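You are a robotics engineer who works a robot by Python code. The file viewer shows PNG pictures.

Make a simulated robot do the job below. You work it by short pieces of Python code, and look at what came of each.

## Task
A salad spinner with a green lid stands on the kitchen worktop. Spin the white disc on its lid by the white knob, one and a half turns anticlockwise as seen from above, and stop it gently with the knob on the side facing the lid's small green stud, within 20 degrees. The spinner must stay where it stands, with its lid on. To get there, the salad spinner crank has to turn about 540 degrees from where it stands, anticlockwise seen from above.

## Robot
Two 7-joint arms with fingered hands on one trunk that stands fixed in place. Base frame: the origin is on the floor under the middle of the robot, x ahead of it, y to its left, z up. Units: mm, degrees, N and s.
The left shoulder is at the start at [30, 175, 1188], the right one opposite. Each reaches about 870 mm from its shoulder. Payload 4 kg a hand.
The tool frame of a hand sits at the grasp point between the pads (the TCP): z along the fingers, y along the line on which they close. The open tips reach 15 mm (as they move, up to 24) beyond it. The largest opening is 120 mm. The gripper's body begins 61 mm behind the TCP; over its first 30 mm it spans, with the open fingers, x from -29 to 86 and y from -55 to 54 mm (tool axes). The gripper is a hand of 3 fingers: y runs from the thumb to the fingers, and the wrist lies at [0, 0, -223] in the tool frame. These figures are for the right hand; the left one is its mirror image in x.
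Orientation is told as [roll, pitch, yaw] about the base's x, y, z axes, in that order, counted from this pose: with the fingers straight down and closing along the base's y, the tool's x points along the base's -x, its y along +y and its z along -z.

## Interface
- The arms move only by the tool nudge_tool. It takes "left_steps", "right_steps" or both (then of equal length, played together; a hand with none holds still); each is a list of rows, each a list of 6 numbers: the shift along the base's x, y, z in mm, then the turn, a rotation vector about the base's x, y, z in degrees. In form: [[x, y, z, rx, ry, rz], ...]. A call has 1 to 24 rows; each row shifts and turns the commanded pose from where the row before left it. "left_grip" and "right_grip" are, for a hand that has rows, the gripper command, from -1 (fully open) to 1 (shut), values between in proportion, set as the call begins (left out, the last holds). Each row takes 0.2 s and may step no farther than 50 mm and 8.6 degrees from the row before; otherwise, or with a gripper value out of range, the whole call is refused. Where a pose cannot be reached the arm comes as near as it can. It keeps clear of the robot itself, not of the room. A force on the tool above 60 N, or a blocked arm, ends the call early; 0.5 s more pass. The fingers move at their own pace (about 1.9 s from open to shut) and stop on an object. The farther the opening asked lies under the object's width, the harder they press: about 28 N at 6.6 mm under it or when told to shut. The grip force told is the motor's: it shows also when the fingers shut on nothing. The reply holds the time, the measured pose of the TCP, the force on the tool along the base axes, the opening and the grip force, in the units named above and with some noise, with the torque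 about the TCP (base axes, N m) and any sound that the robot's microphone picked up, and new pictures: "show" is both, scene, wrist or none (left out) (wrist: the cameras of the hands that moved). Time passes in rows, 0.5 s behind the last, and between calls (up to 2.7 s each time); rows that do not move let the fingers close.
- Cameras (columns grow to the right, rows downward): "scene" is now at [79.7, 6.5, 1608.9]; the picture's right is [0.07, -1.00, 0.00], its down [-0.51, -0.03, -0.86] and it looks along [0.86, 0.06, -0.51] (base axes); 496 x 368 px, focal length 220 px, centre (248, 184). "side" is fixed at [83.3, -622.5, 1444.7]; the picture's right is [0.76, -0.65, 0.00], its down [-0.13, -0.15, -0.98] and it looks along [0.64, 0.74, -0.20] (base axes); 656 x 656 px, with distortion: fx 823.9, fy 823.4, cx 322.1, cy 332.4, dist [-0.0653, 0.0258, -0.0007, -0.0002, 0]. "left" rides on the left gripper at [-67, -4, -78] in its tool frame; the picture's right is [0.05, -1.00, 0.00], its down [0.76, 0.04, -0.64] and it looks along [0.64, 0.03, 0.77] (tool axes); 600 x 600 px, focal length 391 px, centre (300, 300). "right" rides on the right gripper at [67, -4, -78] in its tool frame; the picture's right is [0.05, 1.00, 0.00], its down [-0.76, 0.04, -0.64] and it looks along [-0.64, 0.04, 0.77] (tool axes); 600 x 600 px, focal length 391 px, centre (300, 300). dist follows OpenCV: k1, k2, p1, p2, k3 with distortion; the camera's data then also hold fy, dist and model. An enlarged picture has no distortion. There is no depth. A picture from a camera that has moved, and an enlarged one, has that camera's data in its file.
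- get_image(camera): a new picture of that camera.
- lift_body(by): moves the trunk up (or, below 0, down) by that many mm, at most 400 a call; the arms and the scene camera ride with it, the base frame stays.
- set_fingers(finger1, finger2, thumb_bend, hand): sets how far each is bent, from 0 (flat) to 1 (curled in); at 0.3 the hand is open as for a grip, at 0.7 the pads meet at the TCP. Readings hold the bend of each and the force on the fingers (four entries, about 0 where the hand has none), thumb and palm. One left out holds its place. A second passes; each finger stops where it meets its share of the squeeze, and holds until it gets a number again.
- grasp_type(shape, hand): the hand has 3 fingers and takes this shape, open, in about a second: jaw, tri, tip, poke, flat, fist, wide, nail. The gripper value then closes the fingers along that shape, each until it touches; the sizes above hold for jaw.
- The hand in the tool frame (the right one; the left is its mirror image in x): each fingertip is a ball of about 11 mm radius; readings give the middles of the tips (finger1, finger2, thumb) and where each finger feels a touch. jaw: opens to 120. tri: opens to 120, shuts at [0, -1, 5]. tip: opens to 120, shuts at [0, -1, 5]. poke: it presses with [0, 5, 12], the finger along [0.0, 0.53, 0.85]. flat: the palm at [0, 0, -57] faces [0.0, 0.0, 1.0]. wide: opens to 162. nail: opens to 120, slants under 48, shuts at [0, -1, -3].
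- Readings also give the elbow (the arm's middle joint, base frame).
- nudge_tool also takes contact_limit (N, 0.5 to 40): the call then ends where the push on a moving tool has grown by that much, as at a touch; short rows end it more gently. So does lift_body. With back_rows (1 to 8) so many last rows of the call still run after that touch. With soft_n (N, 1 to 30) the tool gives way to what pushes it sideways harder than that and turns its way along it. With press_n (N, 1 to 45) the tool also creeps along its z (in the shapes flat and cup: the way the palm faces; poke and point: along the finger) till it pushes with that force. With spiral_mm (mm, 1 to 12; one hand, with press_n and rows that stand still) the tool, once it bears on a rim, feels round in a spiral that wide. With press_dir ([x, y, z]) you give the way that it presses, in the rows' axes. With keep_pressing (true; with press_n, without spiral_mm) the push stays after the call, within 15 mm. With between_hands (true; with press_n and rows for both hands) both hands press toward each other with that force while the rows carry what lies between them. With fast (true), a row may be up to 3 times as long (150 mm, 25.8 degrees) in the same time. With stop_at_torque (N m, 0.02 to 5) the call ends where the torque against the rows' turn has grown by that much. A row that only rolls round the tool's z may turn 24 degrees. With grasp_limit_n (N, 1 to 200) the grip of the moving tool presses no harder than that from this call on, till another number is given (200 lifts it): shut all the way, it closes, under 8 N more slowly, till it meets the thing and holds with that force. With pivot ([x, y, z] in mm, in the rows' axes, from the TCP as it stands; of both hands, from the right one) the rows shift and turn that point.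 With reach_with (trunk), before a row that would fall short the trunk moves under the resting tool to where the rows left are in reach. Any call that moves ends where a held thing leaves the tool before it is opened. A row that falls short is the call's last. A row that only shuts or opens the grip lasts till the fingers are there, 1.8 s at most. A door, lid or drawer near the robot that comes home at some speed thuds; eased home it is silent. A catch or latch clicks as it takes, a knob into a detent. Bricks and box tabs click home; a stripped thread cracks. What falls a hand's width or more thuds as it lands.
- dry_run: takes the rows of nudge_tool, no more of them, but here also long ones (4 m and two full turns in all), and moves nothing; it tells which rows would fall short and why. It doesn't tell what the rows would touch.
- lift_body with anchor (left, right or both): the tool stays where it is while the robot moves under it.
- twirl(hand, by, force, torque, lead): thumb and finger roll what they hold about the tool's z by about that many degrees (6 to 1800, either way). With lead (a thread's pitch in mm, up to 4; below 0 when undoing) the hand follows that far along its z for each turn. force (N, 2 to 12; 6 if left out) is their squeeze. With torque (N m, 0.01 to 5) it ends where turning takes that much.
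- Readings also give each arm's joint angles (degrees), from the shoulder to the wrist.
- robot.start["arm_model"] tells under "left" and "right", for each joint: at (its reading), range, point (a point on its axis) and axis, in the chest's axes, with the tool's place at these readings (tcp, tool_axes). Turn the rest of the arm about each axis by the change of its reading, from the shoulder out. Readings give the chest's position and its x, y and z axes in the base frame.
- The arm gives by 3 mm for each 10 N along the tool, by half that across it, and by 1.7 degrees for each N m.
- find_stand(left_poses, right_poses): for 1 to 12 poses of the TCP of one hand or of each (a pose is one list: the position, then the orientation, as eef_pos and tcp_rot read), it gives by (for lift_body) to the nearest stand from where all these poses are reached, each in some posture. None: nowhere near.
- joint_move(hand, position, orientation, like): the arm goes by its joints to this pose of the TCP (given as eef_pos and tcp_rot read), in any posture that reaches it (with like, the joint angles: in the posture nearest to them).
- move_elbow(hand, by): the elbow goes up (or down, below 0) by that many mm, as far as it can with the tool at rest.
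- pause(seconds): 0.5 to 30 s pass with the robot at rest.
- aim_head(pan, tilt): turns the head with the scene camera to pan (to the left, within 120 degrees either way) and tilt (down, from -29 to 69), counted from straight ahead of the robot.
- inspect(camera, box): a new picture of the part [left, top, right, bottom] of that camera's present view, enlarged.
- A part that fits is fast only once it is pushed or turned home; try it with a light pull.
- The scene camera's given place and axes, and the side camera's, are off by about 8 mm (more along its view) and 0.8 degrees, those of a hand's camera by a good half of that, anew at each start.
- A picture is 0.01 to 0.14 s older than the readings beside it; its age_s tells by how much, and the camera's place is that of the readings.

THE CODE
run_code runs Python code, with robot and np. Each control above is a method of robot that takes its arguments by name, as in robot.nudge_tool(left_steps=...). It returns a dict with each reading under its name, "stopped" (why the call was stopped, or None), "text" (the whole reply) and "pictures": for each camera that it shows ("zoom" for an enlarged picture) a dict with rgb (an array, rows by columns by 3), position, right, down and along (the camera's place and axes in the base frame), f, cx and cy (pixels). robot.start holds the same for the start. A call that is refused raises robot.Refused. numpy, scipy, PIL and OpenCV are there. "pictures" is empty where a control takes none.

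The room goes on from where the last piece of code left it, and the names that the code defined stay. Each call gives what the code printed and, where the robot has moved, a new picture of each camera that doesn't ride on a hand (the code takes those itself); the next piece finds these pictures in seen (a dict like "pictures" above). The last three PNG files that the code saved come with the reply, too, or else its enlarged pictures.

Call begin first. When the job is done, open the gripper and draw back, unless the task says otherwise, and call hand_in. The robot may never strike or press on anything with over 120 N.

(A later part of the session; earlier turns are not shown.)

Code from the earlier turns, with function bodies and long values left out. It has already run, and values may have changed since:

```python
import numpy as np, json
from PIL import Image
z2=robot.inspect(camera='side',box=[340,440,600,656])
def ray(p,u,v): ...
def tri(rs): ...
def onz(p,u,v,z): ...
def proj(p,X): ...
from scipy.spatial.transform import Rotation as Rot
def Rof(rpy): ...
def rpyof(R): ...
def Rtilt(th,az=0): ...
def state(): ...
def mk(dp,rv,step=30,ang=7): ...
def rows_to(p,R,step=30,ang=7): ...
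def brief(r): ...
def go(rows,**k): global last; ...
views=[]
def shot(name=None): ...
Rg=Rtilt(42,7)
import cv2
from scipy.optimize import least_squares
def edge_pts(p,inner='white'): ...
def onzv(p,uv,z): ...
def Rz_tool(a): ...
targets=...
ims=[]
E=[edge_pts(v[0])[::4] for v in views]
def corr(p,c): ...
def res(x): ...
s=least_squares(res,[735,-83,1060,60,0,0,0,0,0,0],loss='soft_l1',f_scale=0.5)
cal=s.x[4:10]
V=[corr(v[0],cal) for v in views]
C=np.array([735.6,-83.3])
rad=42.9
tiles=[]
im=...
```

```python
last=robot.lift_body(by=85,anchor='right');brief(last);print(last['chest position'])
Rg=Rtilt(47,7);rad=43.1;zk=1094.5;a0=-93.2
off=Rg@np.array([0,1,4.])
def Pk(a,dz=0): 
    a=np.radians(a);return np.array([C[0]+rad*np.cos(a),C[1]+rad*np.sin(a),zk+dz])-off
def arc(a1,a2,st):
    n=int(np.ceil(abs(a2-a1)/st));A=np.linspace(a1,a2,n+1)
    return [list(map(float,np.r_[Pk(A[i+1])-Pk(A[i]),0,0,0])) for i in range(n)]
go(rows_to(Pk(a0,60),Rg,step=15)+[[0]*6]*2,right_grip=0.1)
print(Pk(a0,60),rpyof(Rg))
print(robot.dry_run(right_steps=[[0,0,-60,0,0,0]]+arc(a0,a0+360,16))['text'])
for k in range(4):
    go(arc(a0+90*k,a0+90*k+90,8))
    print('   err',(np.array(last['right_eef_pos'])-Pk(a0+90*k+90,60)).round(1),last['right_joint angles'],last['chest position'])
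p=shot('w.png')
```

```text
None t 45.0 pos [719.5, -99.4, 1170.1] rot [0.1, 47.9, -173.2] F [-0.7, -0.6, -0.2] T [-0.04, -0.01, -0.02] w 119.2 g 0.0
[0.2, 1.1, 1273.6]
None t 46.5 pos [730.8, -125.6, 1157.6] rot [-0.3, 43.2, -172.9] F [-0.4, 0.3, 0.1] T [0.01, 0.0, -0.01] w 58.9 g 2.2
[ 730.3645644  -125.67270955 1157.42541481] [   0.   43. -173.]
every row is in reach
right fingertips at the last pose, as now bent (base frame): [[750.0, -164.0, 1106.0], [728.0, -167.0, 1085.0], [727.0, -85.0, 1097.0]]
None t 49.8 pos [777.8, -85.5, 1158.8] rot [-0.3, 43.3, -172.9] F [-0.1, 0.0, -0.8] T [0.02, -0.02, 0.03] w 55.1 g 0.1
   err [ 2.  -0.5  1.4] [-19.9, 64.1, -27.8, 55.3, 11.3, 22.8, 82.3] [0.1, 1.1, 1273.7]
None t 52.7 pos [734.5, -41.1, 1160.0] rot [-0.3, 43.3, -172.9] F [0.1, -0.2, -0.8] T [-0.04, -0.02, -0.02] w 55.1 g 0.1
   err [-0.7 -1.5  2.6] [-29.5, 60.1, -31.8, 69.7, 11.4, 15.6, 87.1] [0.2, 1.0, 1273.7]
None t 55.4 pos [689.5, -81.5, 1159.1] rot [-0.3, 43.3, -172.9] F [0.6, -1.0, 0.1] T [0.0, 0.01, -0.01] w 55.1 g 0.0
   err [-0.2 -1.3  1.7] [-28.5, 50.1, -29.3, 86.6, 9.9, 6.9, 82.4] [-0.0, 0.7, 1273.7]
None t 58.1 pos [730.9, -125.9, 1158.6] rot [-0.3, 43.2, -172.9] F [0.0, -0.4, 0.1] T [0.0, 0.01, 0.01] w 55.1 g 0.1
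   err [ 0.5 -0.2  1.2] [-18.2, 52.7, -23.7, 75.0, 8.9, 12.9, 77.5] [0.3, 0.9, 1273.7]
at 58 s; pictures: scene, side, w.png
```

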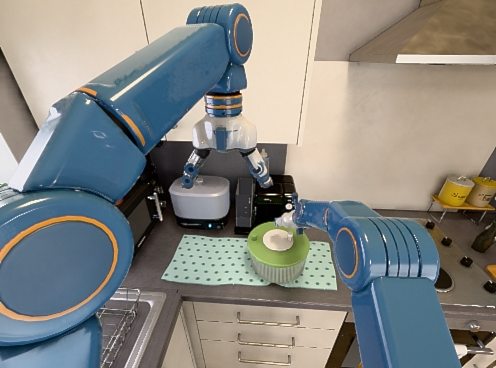

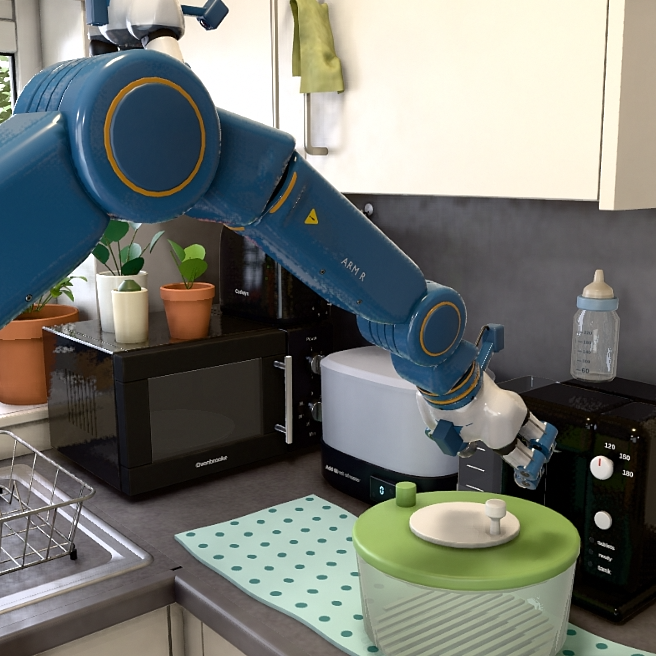

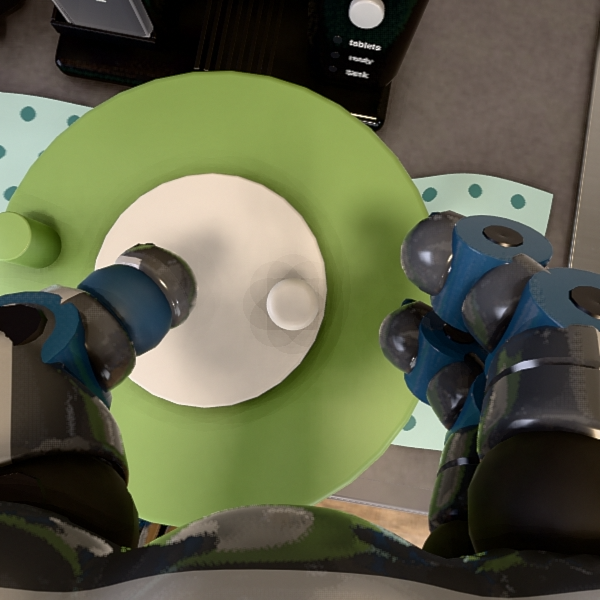

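```python
go(mk([0,0,-61],[0,0,0],step=6)+[[0]*6]*2,contact_limit=4)
print(Pk(a0),last['right_fingertips'],last['right_finger forces'])
p=shot('w.png')
z=robot.inspect(camera='side',box=[400,420,580,580])
Image.fromarray(z['pictures']['zoom']['rgb']).save('s.png')
q=corr(p,cal)
Rt=Rof(last['right_tcp_rot'])
print('tips px',[proj(q,np.array(last['right_eef_pos'])+Rt@np.array(f)).round() for f in last['right_fingertips']],'knob px',proj(q,[733.2,-126.3,1099]))
```

```text
None t 61.0 pos [731.6, -125.9, 1099.3] rot [-0.3, 43.2, -172.9] F [0.6, 0.8, 0.1] T [0.0, -0.01, 0.0] w 55.1 g 0.1
[ 730.3645644  -125.67270955 1097.42541481] [[14.6, 38.1, 4.5], [-14.8, 38.4, 4.7], [0.7, -38.3, 3.9]] [0.1, 0.0, 0.0, 0.0, 0.1, 0.0]
tips px [array([440., 249.]), array([415., 330.]), array([152., 280.])] knob px [292.84241658 291.32298043]
at 61 s; pictures: scene, side, w.png, s.png
```

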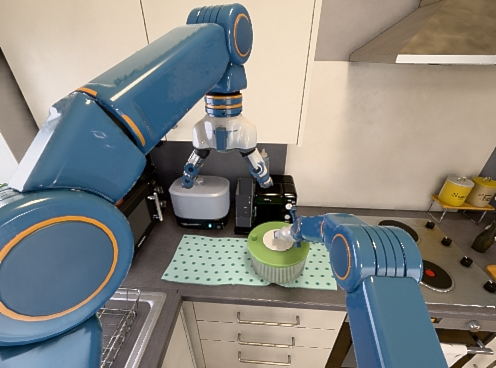

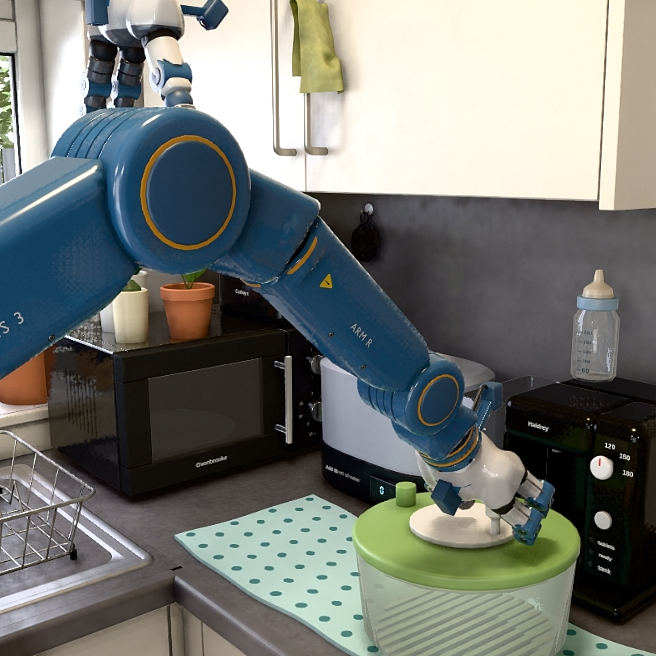

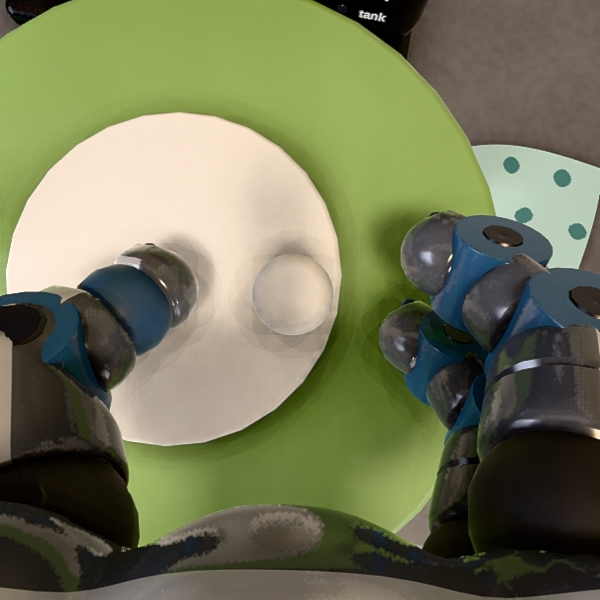

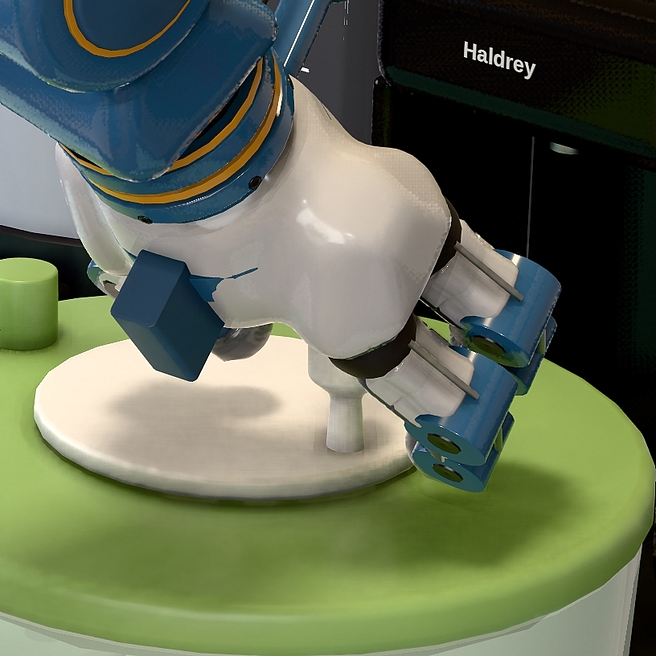

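```python
go([[-0.5,0,-1.5,0,0,0]]+[[0]*6]*3,right_grip=0.5,grasp_limit_n=7)
go([[0]*6]*10,right_grip=1,grasp_limit_n=7)
print(last['text'])
p=shot('w.png')
z=robot.inspect(camera='side',box=[400,420,580,580])
Image.fromarray(z['pictures']['zoom']['rgb']).save('s.png')
```

```text
None t 62.3 pos [730.7, -126.4, 1097.9] rot [-0.3, 43.3, -172.9] F [0.9, -0.3, -0.1] T [0.0, -0.03, -0.04] w 32.5 g 5.6
None t 65.4 pos [730.8, -126.4, 1098.1] rot [-0.3, 43.2, -172.9] F [0.3, 0.5, 0.7] T [-0.04, -0.01, -0.01] w 12.2 g 4.5
t: 65.4
left_eef_pos: [443.4, 61.6, 1494.3]
left_tcp_rot: [0.1, 0.0, -0.1]
left_force: [0.6, 0.9, -1.3]
left_mean force: [0.09, -0.03, 0.16]
left_ft_torque: [0.01, 0.01, -0.01]
left_width: 120.0
left_grasp_force: 0.1
left_shape: jaw
left_bend: [0.3, 0.3, 0.3]
left_finger forces: [0.0, 0.0, 0.1, 0.0, 0.0, 0.1]
left_fingertips: [[-14.8, 71.1, 4.6], [14.5, 70.7, 4.5], [-0.6, -72.1, 3.2]]
left_joint angles: [-35.9, 30.1, -8.0, 46.4, -14.7, 112.9, 114.0]
left_elbow: [194.6, 161.7, 1564.1]
right_eef_pos: [730.8, -126.4, 1098.1]
right_tcp_rot: [-0.3, 43.2, -172.9]
right_force: [0.3, 0.5, 0.7]
right_mean force: [0.18, 0.0, 0.6]
right_ft_torque: [-0.04, -0.01, -0.01]
right_width: 12.2
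right_grasp_force: 4.5
right_shape: jaw
right_bend: [0.67, 0.73, 0.64]
right_finger forces: [3.2, 2.8, 0.0, 0.0, 4.0, 0.0]
right_fingertips: [[16.2, 14.5, 5.5], [-14.7, 10.3, 6.7], [-0.1, -19.2, 2.7]]
right_touch: [[10.9, 9.2, 2.6], [-10.9, 6.4, 8.8], [1.5, -10.6, 3.4]]
right_joint angles: [-14.2, 57.8, -20.3, 75.8, 9.5, 6.1, 75.6]
right_elbow: [324.8, -171.2, 1432.1]
right joints allow a turn about the tool's z of: [150.0, -320.0]
trunk travel left (down, up): [-335.0, 205.0]
chest position: [0.1, 1.0, 1273.7]
chest axes: [[1.0, 0.0, -0.0005], [0.0, 1.0, 0.0], [0.0005, 0.0, 1.0]]
head pan, tilt: [3.7, 30.4]
at 65 s; pictures: scene, side, w.png, s.png
```

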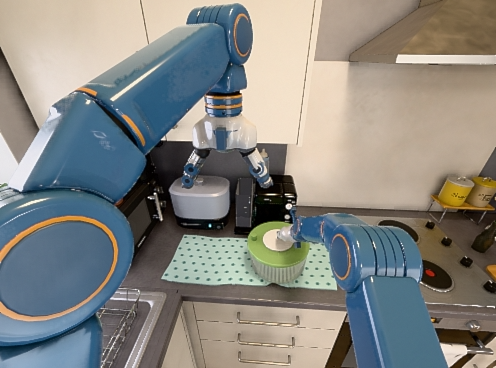

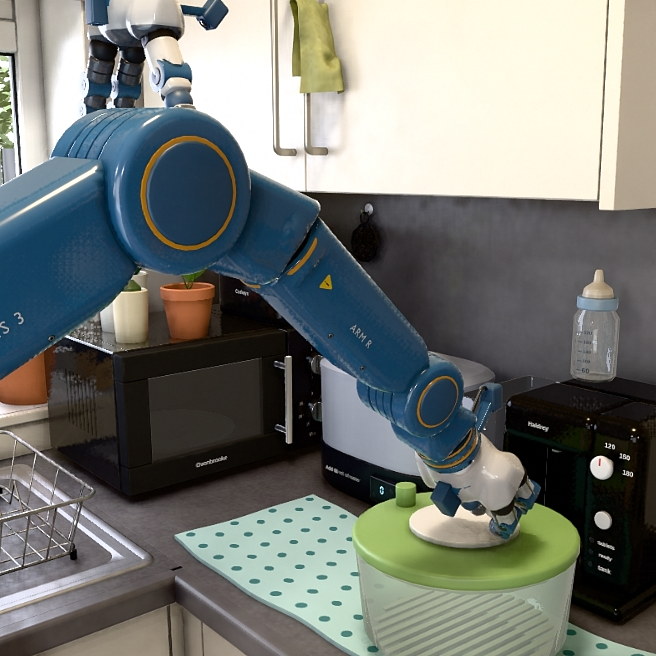

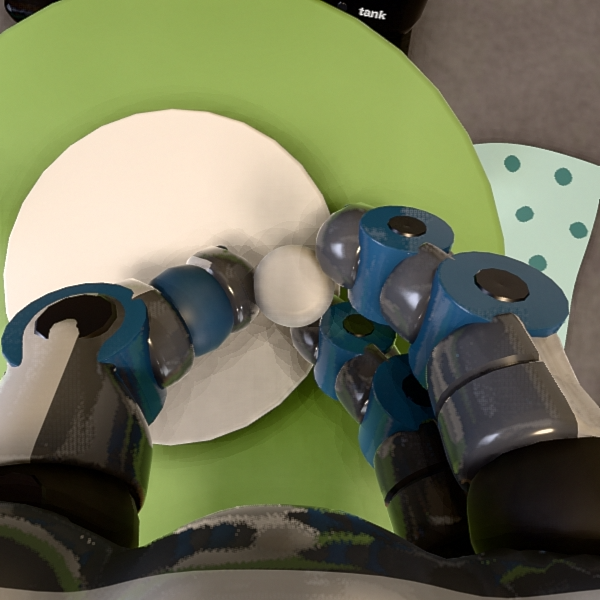

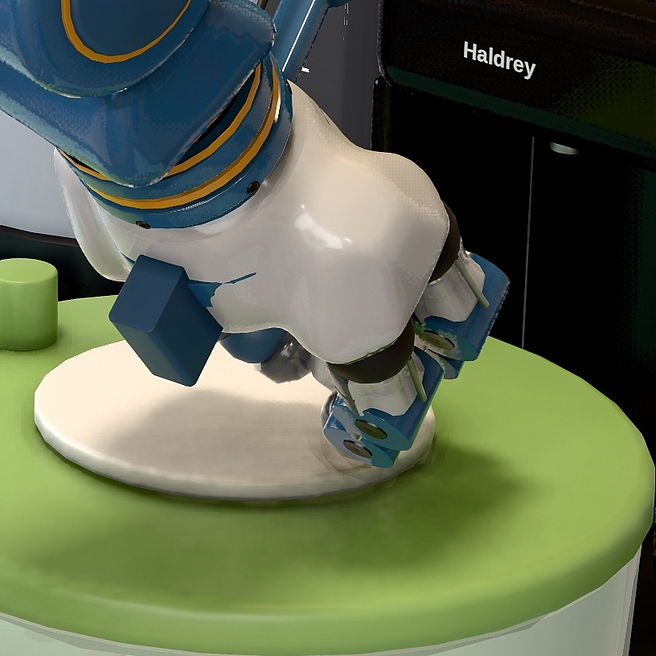

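```python
def circ_fit(X,r0,c0):
    q=least_squares(lambda x:np.linalg.norm(X-x,axis=1)-r0,c0,loss='cauchy',f_scale=0.5);return q.x,float(np.mean(abs(q.fun)<1))
def disc_centre(p):
    q=corr(p,cal);im=p['rgb'].astype(float)
    R,G,B=im[...,0],im[...,1],im[...,2]
    white=((R>G*1.0)&(R>100)&(B>0.7*R)).astype(np.uint8)
    green=((G>R*1.05)&(G>B*1.45)&(G>45)).astype(np.uint8)
    white=cv2.morphologyEx(white,cv2.MORPH_OPEN,np.ones((5,5)))
    edge=(white>0)&(cv2.erode(white,np.ones((3,3)))==0)&(cv2.dilate(green,np.ones((7,7)))>0)
    uv=np.argwhere(edge)[:,::-1]+0.5
    X=onzv(q,uv,1065.7)[:,:2]
    X=X[abs(np.linalg.norm(X-C,axis=1)-59.4)<10]
    c,fr=circ_fit(X,59.4,C)
    return c.round(1),len(X),round(fr,2)
side0=robot.get_image(camera='side')['pictures']['side']['rgb']
ang=a0
def turn(d,st=4,name=None,**k):
    global ang
    go(arc(ang,ang+d,st),**k)
    if not last['stopped']: ang+=d
    p=shot(name)
    print('  ang',round(ang-a0,1),'err',(np.array(last['right_eef_pos'])-Pk(ang)).round(1),'ff',last['right_finger forces'],'tips',last['right_fingertips'],'disc',disc_centre(p))
    return p
print(disc_centre(p))
p1=turn(15,2.5,'w1.png')
if np.linalg.norm(last['right_force'])<6:
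    p2=turn(25,3,'w2.png')
```

```text
(array([735.9, -84.4]), 909, 0.97)
None t 67.1 pos [741.0, -125.7, 1097.4] rot [-0.2, 43.2, -172.8] F [-2.3, -1.1, 1.1] T [-0.04, 0.04, 0.06] w 12.4 g 7.0
  ang 15.0 err [-0.6 -0.9 -0. ] ff [4.8, 7.4, 0.0, 0.0, 6.2, 0.1] tips [[16.2, 14.5, 5.5], [-13.6, 10.9, 7.5], [0.0, -19.7, 2.4]] disc (array([736.5, -83.4]), 858, 0.93)
None t 69.3 pos [757.2, -119.0, 1096.8] rot [-0.1, 43.2, -172.7] F [-1.6, -1.3, 0.3] T [-0.07, 0.05, 0.06] w 12.6 g 6.8
  ang 40.0 err [-1.4 -1.8 -0.6] ff [5.0, 9.3, 0.1, 0.0, 6.8, 0.0] tips [[16.2, 14.5, 5.5], [-13.6, 10.9, 7.5], [-0.7, -18.9, 2.2]] disc (array([737.4, -77.6]), 355, 0.28)
at 69 s; pictures: scene, side, w1.png, w2.png
```

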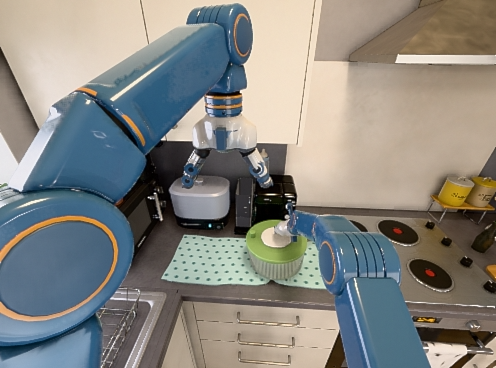

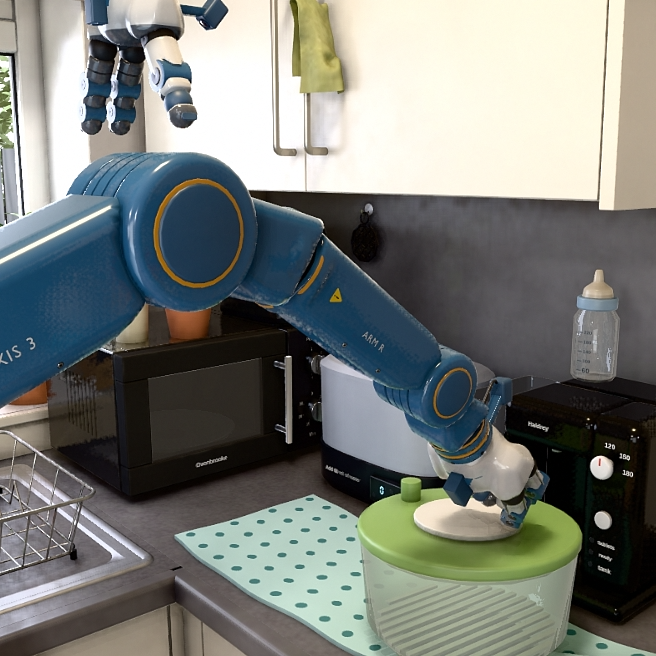

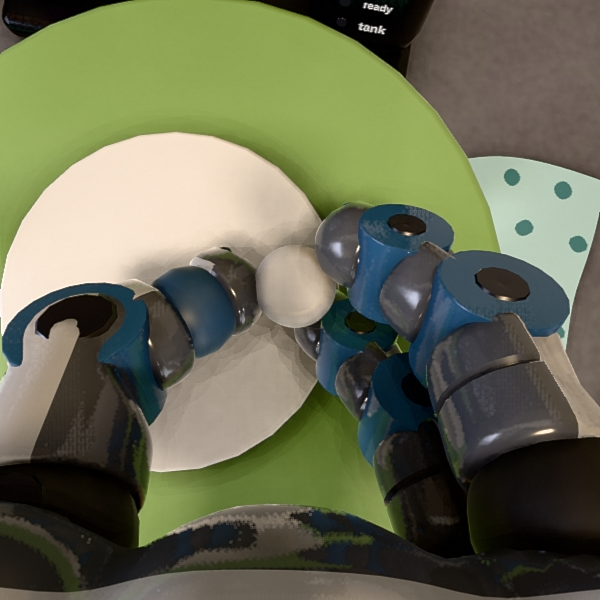

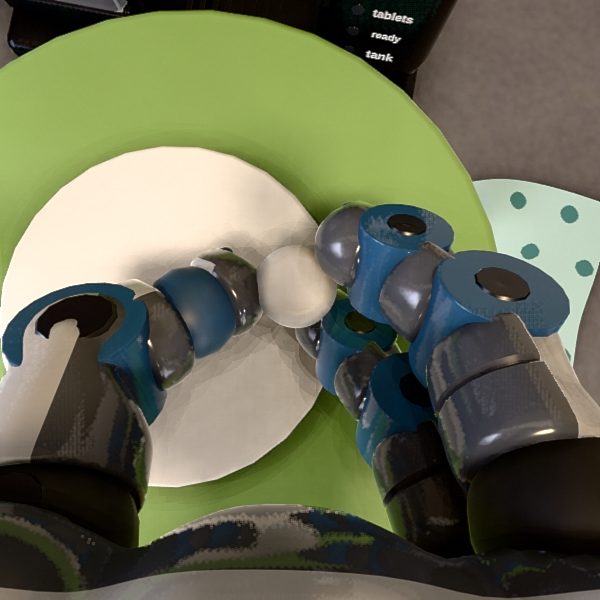

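```python
side1=robot.get_image(camera='side')['pictures']['side']['rgb']
z=robot.inspect(camera='side',box=[340,440,600,656])
A=z2['pictures']['zoom']['rgb'];B=z['pictures']['zoom']['rgb']
Image.fromarray(np.hstack([A,B,(A//2+B//2)])).save('cmp.png')
def disc_centre(p,c0=None,w=25):
    c0=C if c0 is None else np.array(c0)
    q=corr(p,cal);im=p['rgb'].astype(float)
    R,G,B=im[...,0],im[...,1],im[...,2]
    white=((R>G*1.0)&(R>100)&(B>0.7*R)).astype(np.uint8)
    green=((G>R*1.05)&(G>B*1.45)&(G>45)).astype(np.uint8)
    white=cv2.morphologyEx(white,cv2.MORPH_OPEN,np.ones((5,5)))
    edge=(white>0)&(cv2.erode(white,np.ones((3,3)))==0)&(cv2.dilate(green,np.ones((7,7)))>0)
    uv=np.argwhere(edge)[:,::-1]+0.5
    X=onzv(q,uv,1065.7)[:,:2]
    g=np.arange(-w,w+1,1.5);G2=np.array([[c0[0]+a,c0[1]+b] for a in g for b in g])
    sc=(abs(np.linalg.norm(X[None]-G2[:,None],axis=2)-59.4)<1.5).sum(1)
    c=G2[sc.argmax()]
    X=X[abs(np.linalg.norm(X-c,axis=1)-59.4)<3]
    q=least_squares(lambda x:np.linalg.norm(X-x[:2],axis=1)-x[2],[*c,59.4],loss='cauchy',f_scale=0.5)
    return q.x.round(1),len(X)
for pp in (p,p1,p2):
    c,n=disc_centre(pp);k=onz(corr(pp,cal),296,286,1099)
    print(c,n,k.round(1),np.degrees(np.arctan2(k[1]-c[1],k[0]-c[0])),np.linalg.norm(k[:2]-c[:2]))
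last=robot.pause(seconds=1.5);print(last['right_mean force'],last['right_ft_torque'],last['right_touch'],last['right_finger forces'])
```

```text
[736.  -84.3  59.1] 898 [ 735.1 -127.7 1099. ] -91.15549789478519 43.408380266701826
[736.8 -83.4  59. ] 851 [ 744.7 -125.8 1099. ] -79.4153729280854 43.16319666608073
[749.3 -77.5  58.5] 843 [ 762.  -118.3 1099. ] -72.67025340961747 42.71414722080957
[-1.87, -0.82, 0.66] [-0.05, 0.06, 0.09] [[10.6, 8.8, 3.8], [-13.3, 7.7, 11.9], [1.4, -10.1, 3.6]] [4.9, 8.9, 0.0, 0.0, 7.0, 0.1]
at 71 s; pictures: scene, side, cmp.png
```

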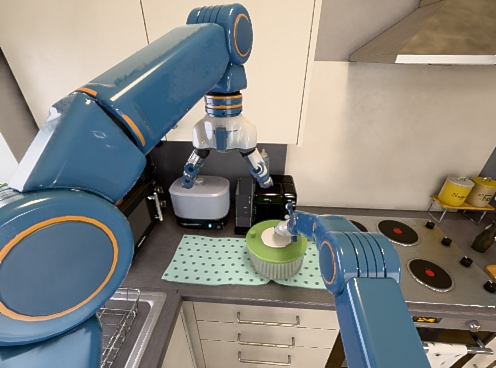

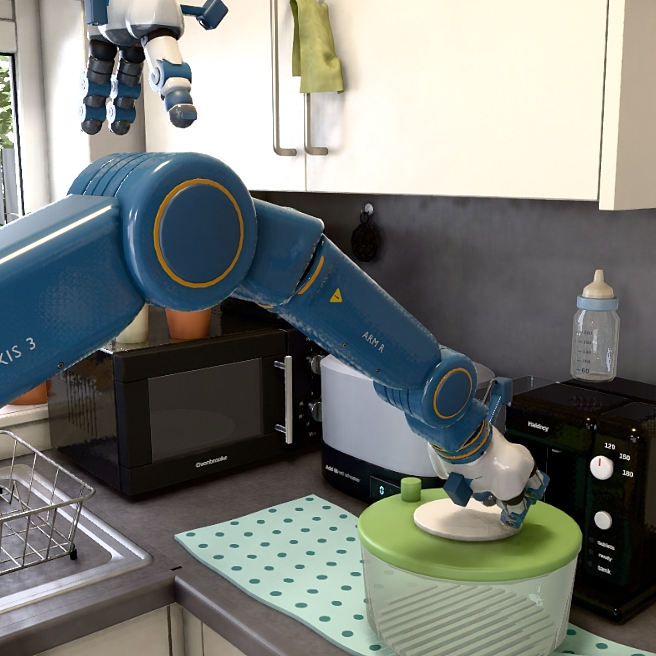

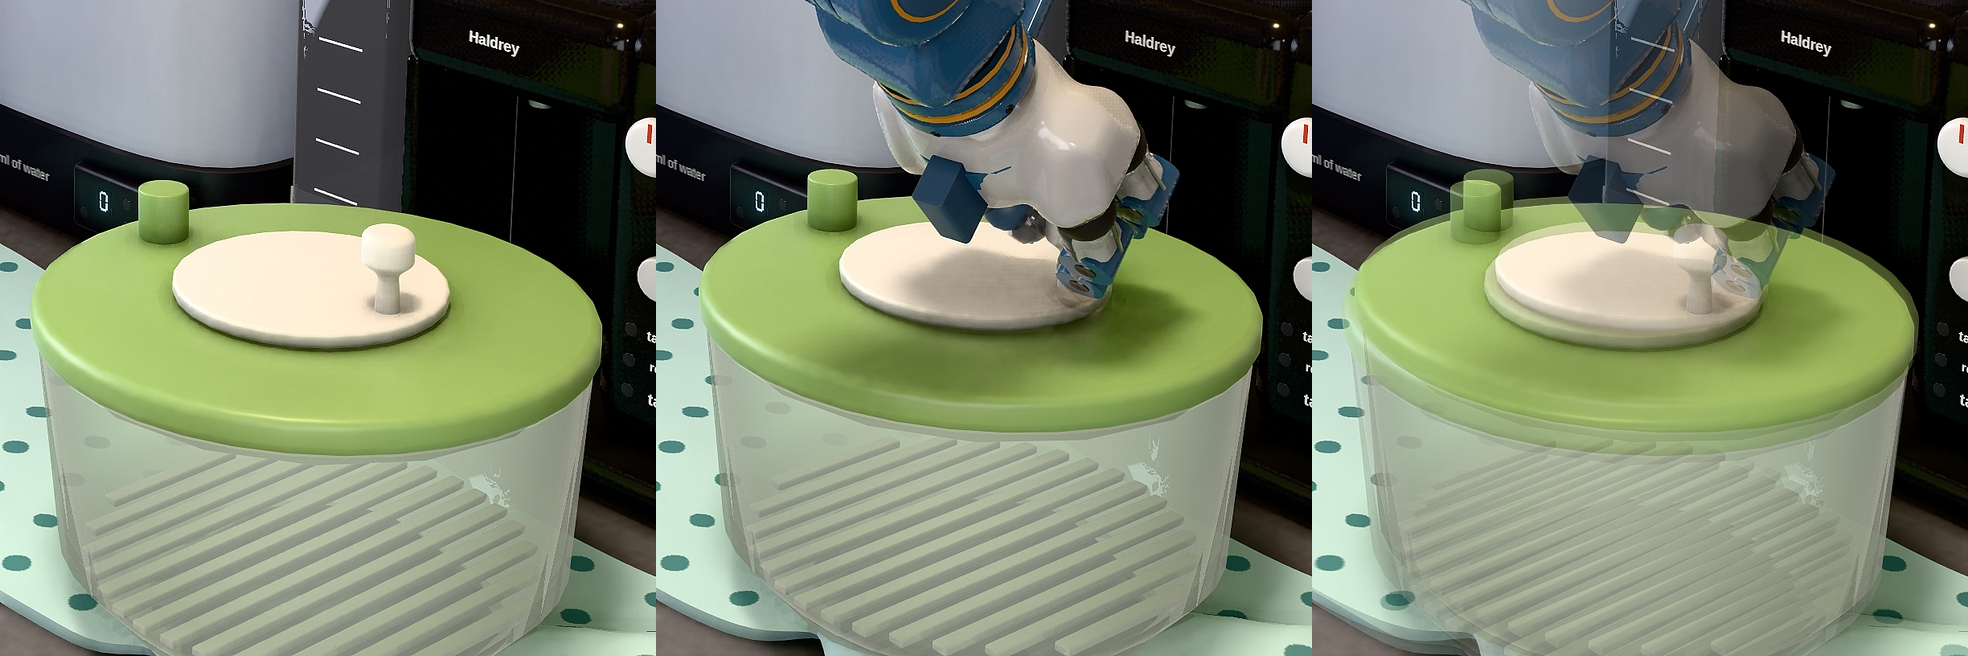

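```python
go([[0]*6]*5,right_grip=0.1)
go(mk([0,0,50],[0,0,0],step=8),contact_limit=3)
go(rows_to([725,-90,1180],Rg,step=15)+[[0]*6]*2,right_grip=-1)
p=shot('w.png');q=corr(p,cal)
c,n=disc_centre(p);print(c,n)
last=robot.grasp_type(shape='poke',hand='right');print(last['text'])
p=shot('w2.png')
z=robot.inspect(camera='side',box=[380,350,600,570])
Image.fromarray(z['pictures']['zoom']['rgb']).save('s.png')
```

```text
None t 73.2 pos [757.7, -117.1, 1097.0] rot [-0.3, 43.3, -172.9] F [0.7, -0.7, -0.3] T [0.01, 0.0, -0.01] w 53.6 g 0.0
None t 75.5 pos [758.7, -116.9, 1146.1] rot [-0.3, 43.3, -172.9] F [-0.1, 0.4, -0.9] T [0.01, 0.0, 0.0] w 53.6 g 0.0
None t 76.9 pos [723.7, -90.0, 1180.5] rot [0.0, 43.0, -173.2] F [-0.2, -0.1, 0.2] T [0.0, -0.01, -0.03] w 119.8 g 0.0
[747.7 -76.6  59. ] 811
t: 78.5
left_eef_pos: [443.4, 61.6, 1494.3]
left_tcp_rot: [0.1, 0.0, -0.1]
left_force: [-0.3, -0.3, -0.3]
left_ft_torque: [-0.01, 0.02, -0.02]
left_width: 120.0
left_grasp_force: 0.1
left_shape: jaw
left_bend: [0.3, 0.3, 0.3]
left_finger forces: [0.0, 0.0, 0.0, 0.0, 0.0, 0.1]
left_fingertips: [[-14.8, 71.1, 4.6], [14.5, 70.7, 4.5], [-0.6, -72.1, 3.2]]
left_joint angles: [-35.9, 30.1, -8.0, 46.4, -14.7, 112.9, 114.0]
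left_elbow: [194.6, 161.7, 1564.1]
right_eef_pos: [723.5, -89.7, 1180.6]
right_tcp_rot: [0.0, 43.0, -173.2]
right_force: [-0.1, -0.5, -0.5]
right_ft_torque: [0.0, -0.05, 0.02]
right_width: 0.3
right_grasp_force: 0.0
right_shape: poke
right_bend: [0.77, 0.77, 0.3]
right_finger forces: [0.0, 0.1, 0.0, 0.1, 0.0, 0.0]
right_fingertips: [[15.0, 25.9, -14.5], [-16.1, 25.0, -15.3], [0.2, -0.1, 1.1]]
right_joint angles: [-26.1, 53.1, -29.8, 75.1, 10.2, 15.4, 82.3]
right_elbow: [294.1, -136.3, 1476.5]
trunk travel left (down, up): [-335.0, 205.0]
chest position: [0.1, 1.0, 1273.7]
chest axes: [[1.0, 0.0, -0.0005], [0.0, 1.0, 0.0], [0.0005, 0.0, 1.0]]
head pan, tilt: [3.7, 30.4]
at 79 s; pictures: scene, side, w.png, w2.png, s.png
```

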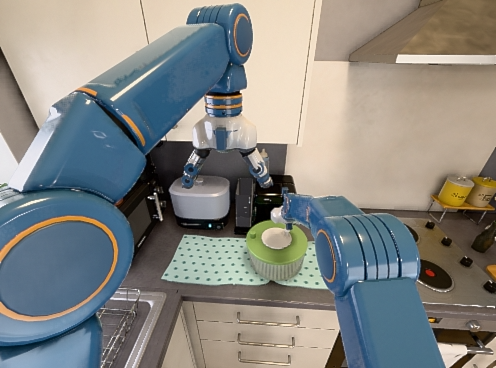

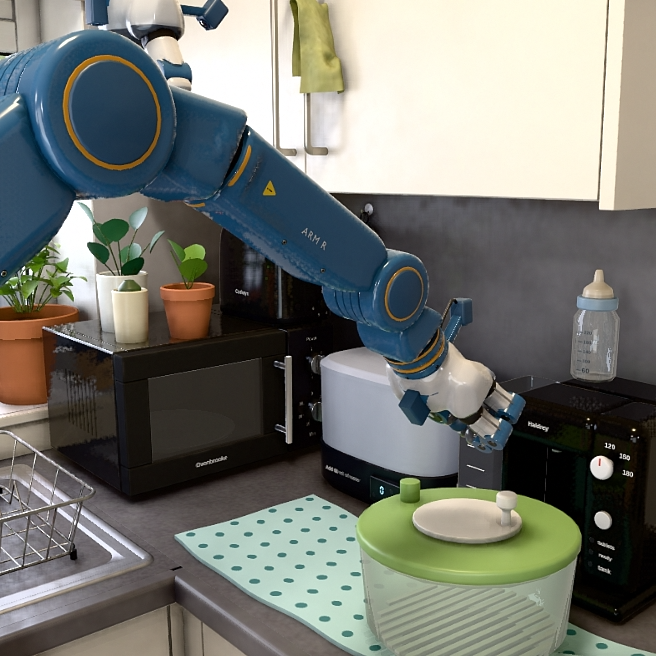

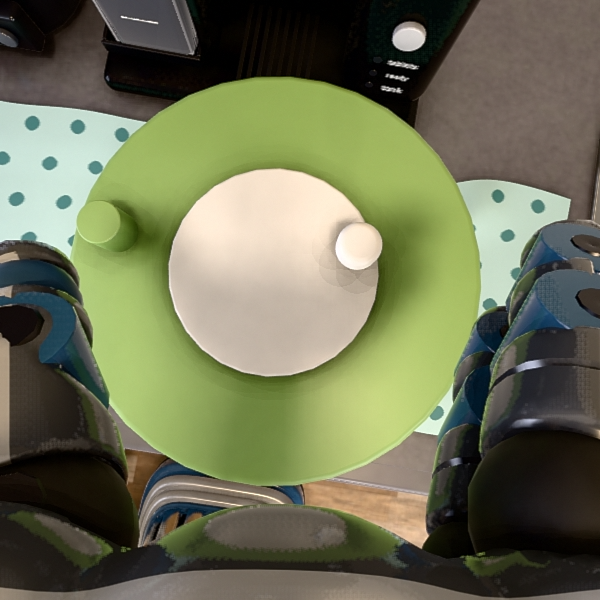

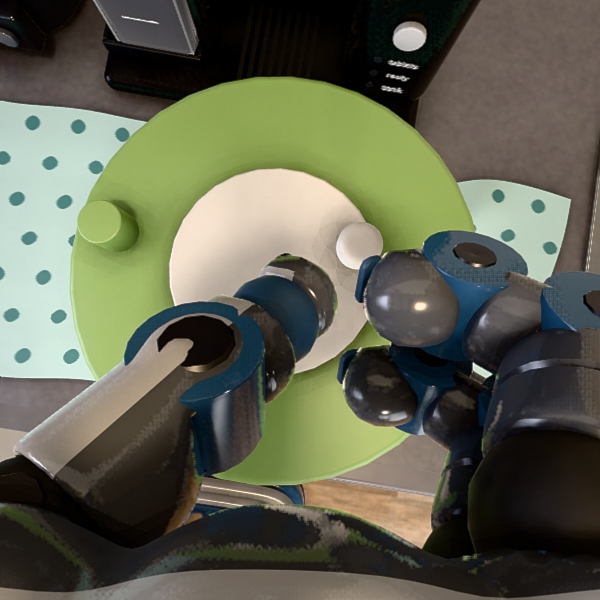

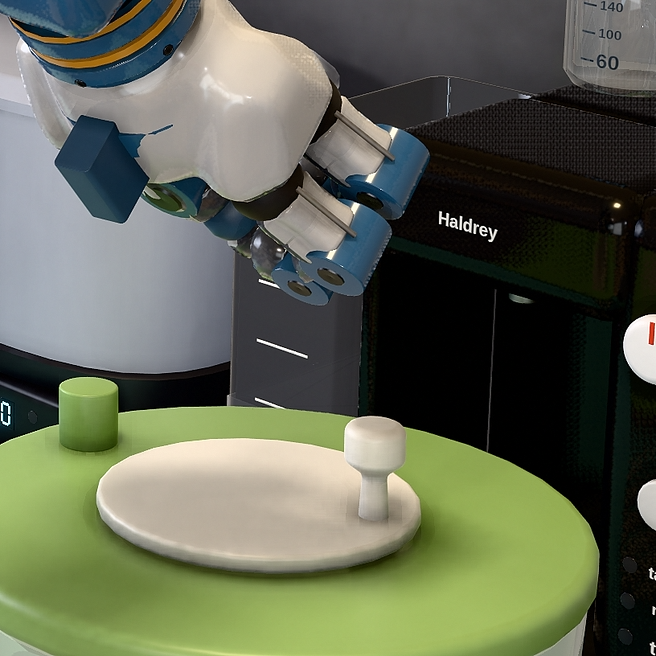

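```python
last=robot.grasp_type(shape='jaw',hand='right')
q=corr(views[-2][0],cal)
Cn=disc_centre(views[-2][0])[0][:2]
K=onz(q,359,245.5,1097);S=onz(q,100,222,1083.2)
print('C',Cn,'knob',K,np.degrees(np.arctan2(*(K[:2]-Cn)[::-1])),np.linalg.norm(K[:2]-Cn),'stud',S,np.degrees(np.arctan2(*(S[:2]-Cn)[::-1])))
last=robot.lift_body(by=-60,anchor='right');brief(last)
TH=46;ZT=1097.8
def pose(a,az,c=C,dz=0,th=None):
    a=np.radians(a);Z=Rot.from_euler('z',az,degrees=True).as_matrix()
    return np.array([c[0]+rad*np.cos(a),c[1]+rad*np.sin(a),ZT+dz])-Z@np.array([4.1,-1.8,0]),Rtilt(TH if th is None else th,az)
def rows_between(poses):
    return [list(map(float,np.r_[b[0]-a[0],Rot.from_matrix(b[1]@a[1].T).as_rotvec(degrees=True)])) for a,b in zip(poses[:-1],poses[1:])]
def cur(): return np.array(last['right_eef_pos']),Rof(last['right_tcp_rot'])
for a in (-70,0,90,180):
    for sg in (1,-1):
        ps=[cur()]+[pose(a,7+sg*k) for k in range(0,70,5)]
        print(a,sg,robot.dry_run(right_steps=rows_between(ps))['text'].split('right fingertips')[0][:260])
```

```text
C [747.7 -76.6] knob [ 762.9872085  -117.65726967 1097.        ] -69.57775614576758 43.81093626327132 stud [ 755.47383883   15.91863079 1083.2       ] 85.19702835231803
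None t 81.0 pos [724.8, -90.1, 1182.0] rot [0.0, 43.0, -173.2] F [-0.9, 0.2, 0.6] T [0.01, -0.02, 0.03] w 118.3 g 0.0
-70 1 right hand would fall short: row 13, 14 (row 13: the arm is stretched; short by 3.0 mm and 7.0 degrees; no clear posture reaches the last pose from here; it does with the tool turned by [15.0, -21.0, -15.0] degrees about the base axes; with reach_with the robo
-70 -1 right hand would fall short: row 14 (row 14: the arm is stretched; short by 4.0 mm and 7.0 degrees; no clear posture reaches the last pose from here; it does with the tool turned by [11.0, -18.0, 21.0] degrees about the base axes; with reach_with the robot loo
0 1 right hand would fall short: row 11, 12, 13, 14 (row 11: the arm is stretched; short by 3.0 mm and 7.0 degrees; no clear posture reaches the last pose from here; it does with the tool turned by [-7.0, -21.0, -21.0] degrees about the base axes; with reach_with 
0 -1 right hand would fall short: row 10, 11, 12, 13, 14 (row 10: the arm is stretched; short by 1.0 mm and 4.0 degrees; no clear posture reaches the last pose from here; with reach_with the robot looks for a place from which the rows are in reach)

90 1 right hand would fall short: row 14 (row 14: the arm is stretched; short by 2.0 mm and 4.0 degrees; no clear posture reaches the last pose from here; it does with the tool turned by [15.0, -21.0, -15.0] degrees about the base axes; with reach_with the robot lo
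90 -1 right hand would fall short: row 13, 14 (row 13: the arm is stretched; short by 4.0 mm and 7.0 degrees; no clear posture reaches the last pose from here; it does with the tool turned by [11.0, -18.0, 21.0] degrees about the base axes; with reach_with the robot
180 1 every row is in reach

180 -1 every row is in reach
at 81 s; pictures: scene, side
```

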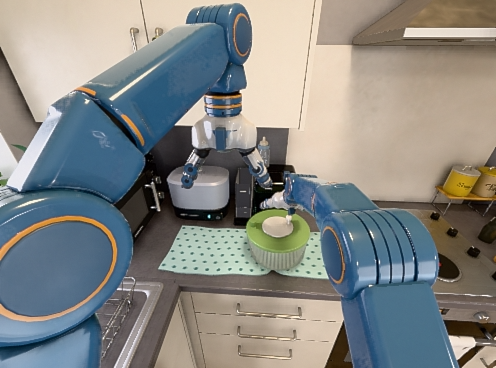

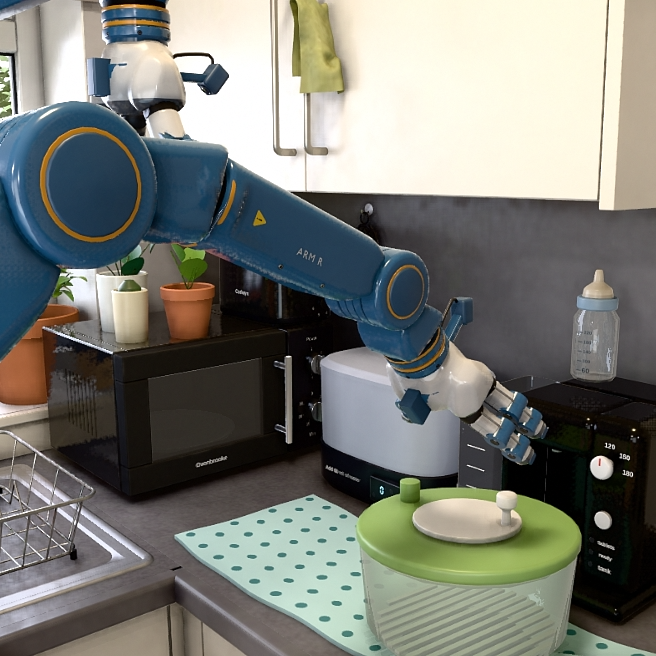

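```python
r=robot.nudge_tool(left_steps=mk([-20,130,0],[0,0,0],step=20));print(r['stopped'],r['left_eef_pos'],r['left_elbow']);last=r
C0=C.copy()
from scipy.ndimage import map_coordinates, gaussian_filter
def knob_fit(p,Kxy,w=16):
    q=corr(p,cal);c0=proj(q,[*Kxy,1098]);r0=np.linalg.norm(proj(q,np.r_[Kxy,1098]+11*q['right'])-c0)
    g=gaussian_filter(p['rgb'].astype(float),(0.8,0.8,0))
    gy,gx=np.gradient(g,axis=(0,1))
    A=np.radians(np.arange(0,360,5));best=(-1,)
    d=np.arange(-w,w+.1,1.);DX,DY=[x.ravel() for x in np.meshgrid(d,d)]
    for rr in r0+np.arange(-2,2.1,1):
        U=c0[0]+DX[:,None]+rr*np.cos(A)-.5;W=c0[1]+DY[:,None]+rr*np.sin(A)-.5
        sc=0
        for ch in range(3):
            sc=sc+np.minimum(abs(map_coordinates(gx[...,ch],[W,U],order=1)*np.cos(A)+map_coordinates(gy[...,ch],[W,U],order=1)*np.sin(A)),4)
        sc=sc.mean(1);i=sc.argmax()
        if sc[i]>best[0]: best=(sc[i],c0[0]+DX[i],c0[1]+DY[i],rr)
    return onz(q,best[1],best[2],1098)[:2],np.round(best,1)
def kpos(a,c): return np.array(c)+rad*np.array([np.cos(np.radians(a)),np.sin(np.radians(a))])
def move_to(P,step=10,ang=5,**k): return go(rows_to(P[0],P[1],step=step,ang=ang)+[[0]*6]*1,**k)
def measure(a,c,name=None):
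    p=shot();cc,n=disc_centre(p,c,w=12);Kx,b=knob_fit(p,kpos(a,c))
    aa=np.degrees(np.arctan2(*(Kx-cc[:2])[::-1]));aa=a+(aa-a+180)%360-180
    print('  centre',cc,n,'off',(cc[:2]-C0).round(1),'knob',Kx.round(1),b,'r',round(np.linalg.norm(Kx-cc[:2]),1),'angle',round(aa,1),'turned',round(aa-a0,1))
    if name:
        im=p['rgb'].copy();cv2.circle(im,(int(b[1]),int(b[2])),2,(255,0,0),-1);Image.fromarray(im).save(name)
    return aa,cc[:2],Kx
ak=-69.6;cn=Cn.copy();az=-28
move_to(pose(ak,az,cn,dz=50),step=15,right_grip=0.25)
move_to(pose(ak,az,cn,dz=0),step=6,contact_limit=3)
print(pose(ak,az,cn)[0],last['right_joint angles'])
m=measure(ak,cn,'w.png')
```

```text
None [423.1, 192.3, 1434.4] [144.9, 231.5, 1518.6]
None t 85.0 pos [759.4, -114.1, 1149.0] rot [-0.1, 43.9, 152.2] F [-1.2, 0.2, 0.7] T [0.01, 0.03, 0.02] w 45.3 g 0.0
None t 87.5 pos [762.0, -114.5, 1096.8] rot [-0.1, 43.9, 151.8] F [-0.4, 0.5, -0.3] T [-0.02, 0.0, -0.03] w 45.3 g 0.0
[ 759.94841892 -113.48271467 1097.8       ] [-33.9, 78.4, -60.9, 49.3, 12.4, 36.7, 131.8]
  centre [746.3 -78.   59.3] 572 off [10.7  5.3] knob [ 761.4 -118.5] [ 12.  307.4 295.3  39.8] r 43.2 angle -69.5 turned 23.7
at 88 s; pictures: scene, side, w.png
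```

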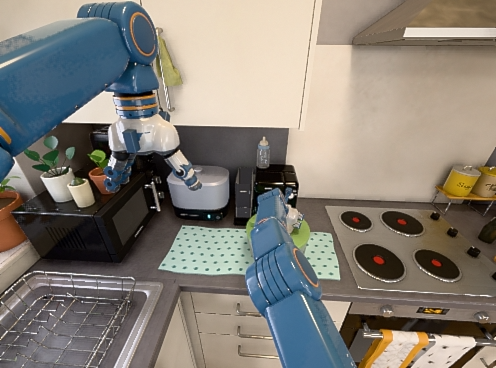

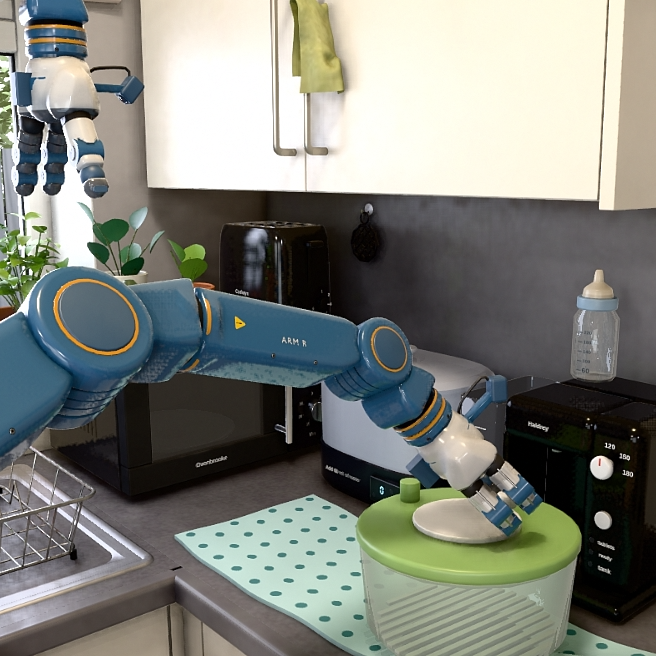

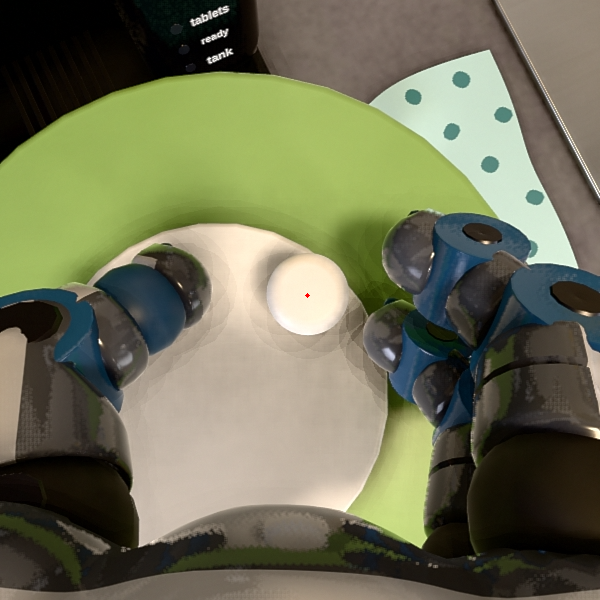

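```python
def centre_on(Kx,az):
    P=np.r_[Kx,ZT]-Rot.from_euler('z',az,degrees=True).apply([4.1,-1.8,0])
    go(rows_to(P,Rtilt(TH,az),step=3)+[[0]*6])
def close():
    go([[0]*6]*9,right_grip=1,grasp_limit_n=7)
    print('  ff',last['right_finger forces'],'tips',last['right_fingertips'])
def ease(D,vmax=3.5):
    ramp=[0.25,0.5,0.75]
    n=max(0,int(np.ceil(abs(D)/vmax-3)))
    w=np.array(ramp+[1]*n+ramp[::-1]);return np.r_[0,np.cumsum(w)/w.sum()]
def stroke(a,az,c,D,pull=1.0,vmax=3.5):
    u=np.array([np.cos(np.radians(a+D/2)),np.sin(np.radians(a+D/2))])
    dc=u*((C0-c)@u)*pull
    ps=[pose(a+t*D,az+t*D,c+t*dc) for t in ease(D,vmax)]
    rows=rows_between(ps)
    t=robot.dry_run(right_steps=rows)['text']
    assert t.startswith('every row'),t
    go(rows)
    print('  err',(np.array(last['right_eef_pos'])-ps[-1][0]).round(1),'ff',last['right_finger forces'],'q',last['right_joint angles'])
    return a+D,az+D,c+dc
ak,cn,Kx=m
centre_on(Kx,az);close()
ak,az,cn=stroke(ak,az,cn,35,pull=0.5)
p=shot('w.png');print(disc_centre(p,cn),cn)
```

```text
None t 88.3 pos [758.3, -112.1, 1098.4] rot [0.5, 44.1, 152.2] F [-0.2, 0.3, -0.2] T [0.01, -0.02, 0.02] w 45.3 g 0.0
None t 91.6 pos [758.5, -112.3, 1098.1] rot [0.5, 44.1, 152.1] F [0.2, 1.0, -0.2] T [0.04, 0.02, -0.01] w 10.4 g 5.3
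  ff [3.3, 1.5, 0.1, 0.0, 4.2, 0.0] tips [[15.6, 17.8, 4.7], [-15.8, 9.6, 6.2], [0.4, -18.0, 3.4]]
None t 94.5 pos [776.3, -98.7, 1097.4] rot [0.5, 44.0, -172.7] F [0.3, 0.7, -0.8] T [0.02, 0.04, -0.02] w 10.6 g 5.1
  err [-0.5  1.5 -0.4] ff [3.5, 2.7, 0.0, 0.1, 3.9, 0.0] q [-18.4, 62.8, -25.9, 57.2, 8.3, 20.7, 82.9]
(array([745.6, -78. ,  59.3]), 355) [745.5589659  -77.05101101]
at 94 s; pictures: scene, side, w.png
```

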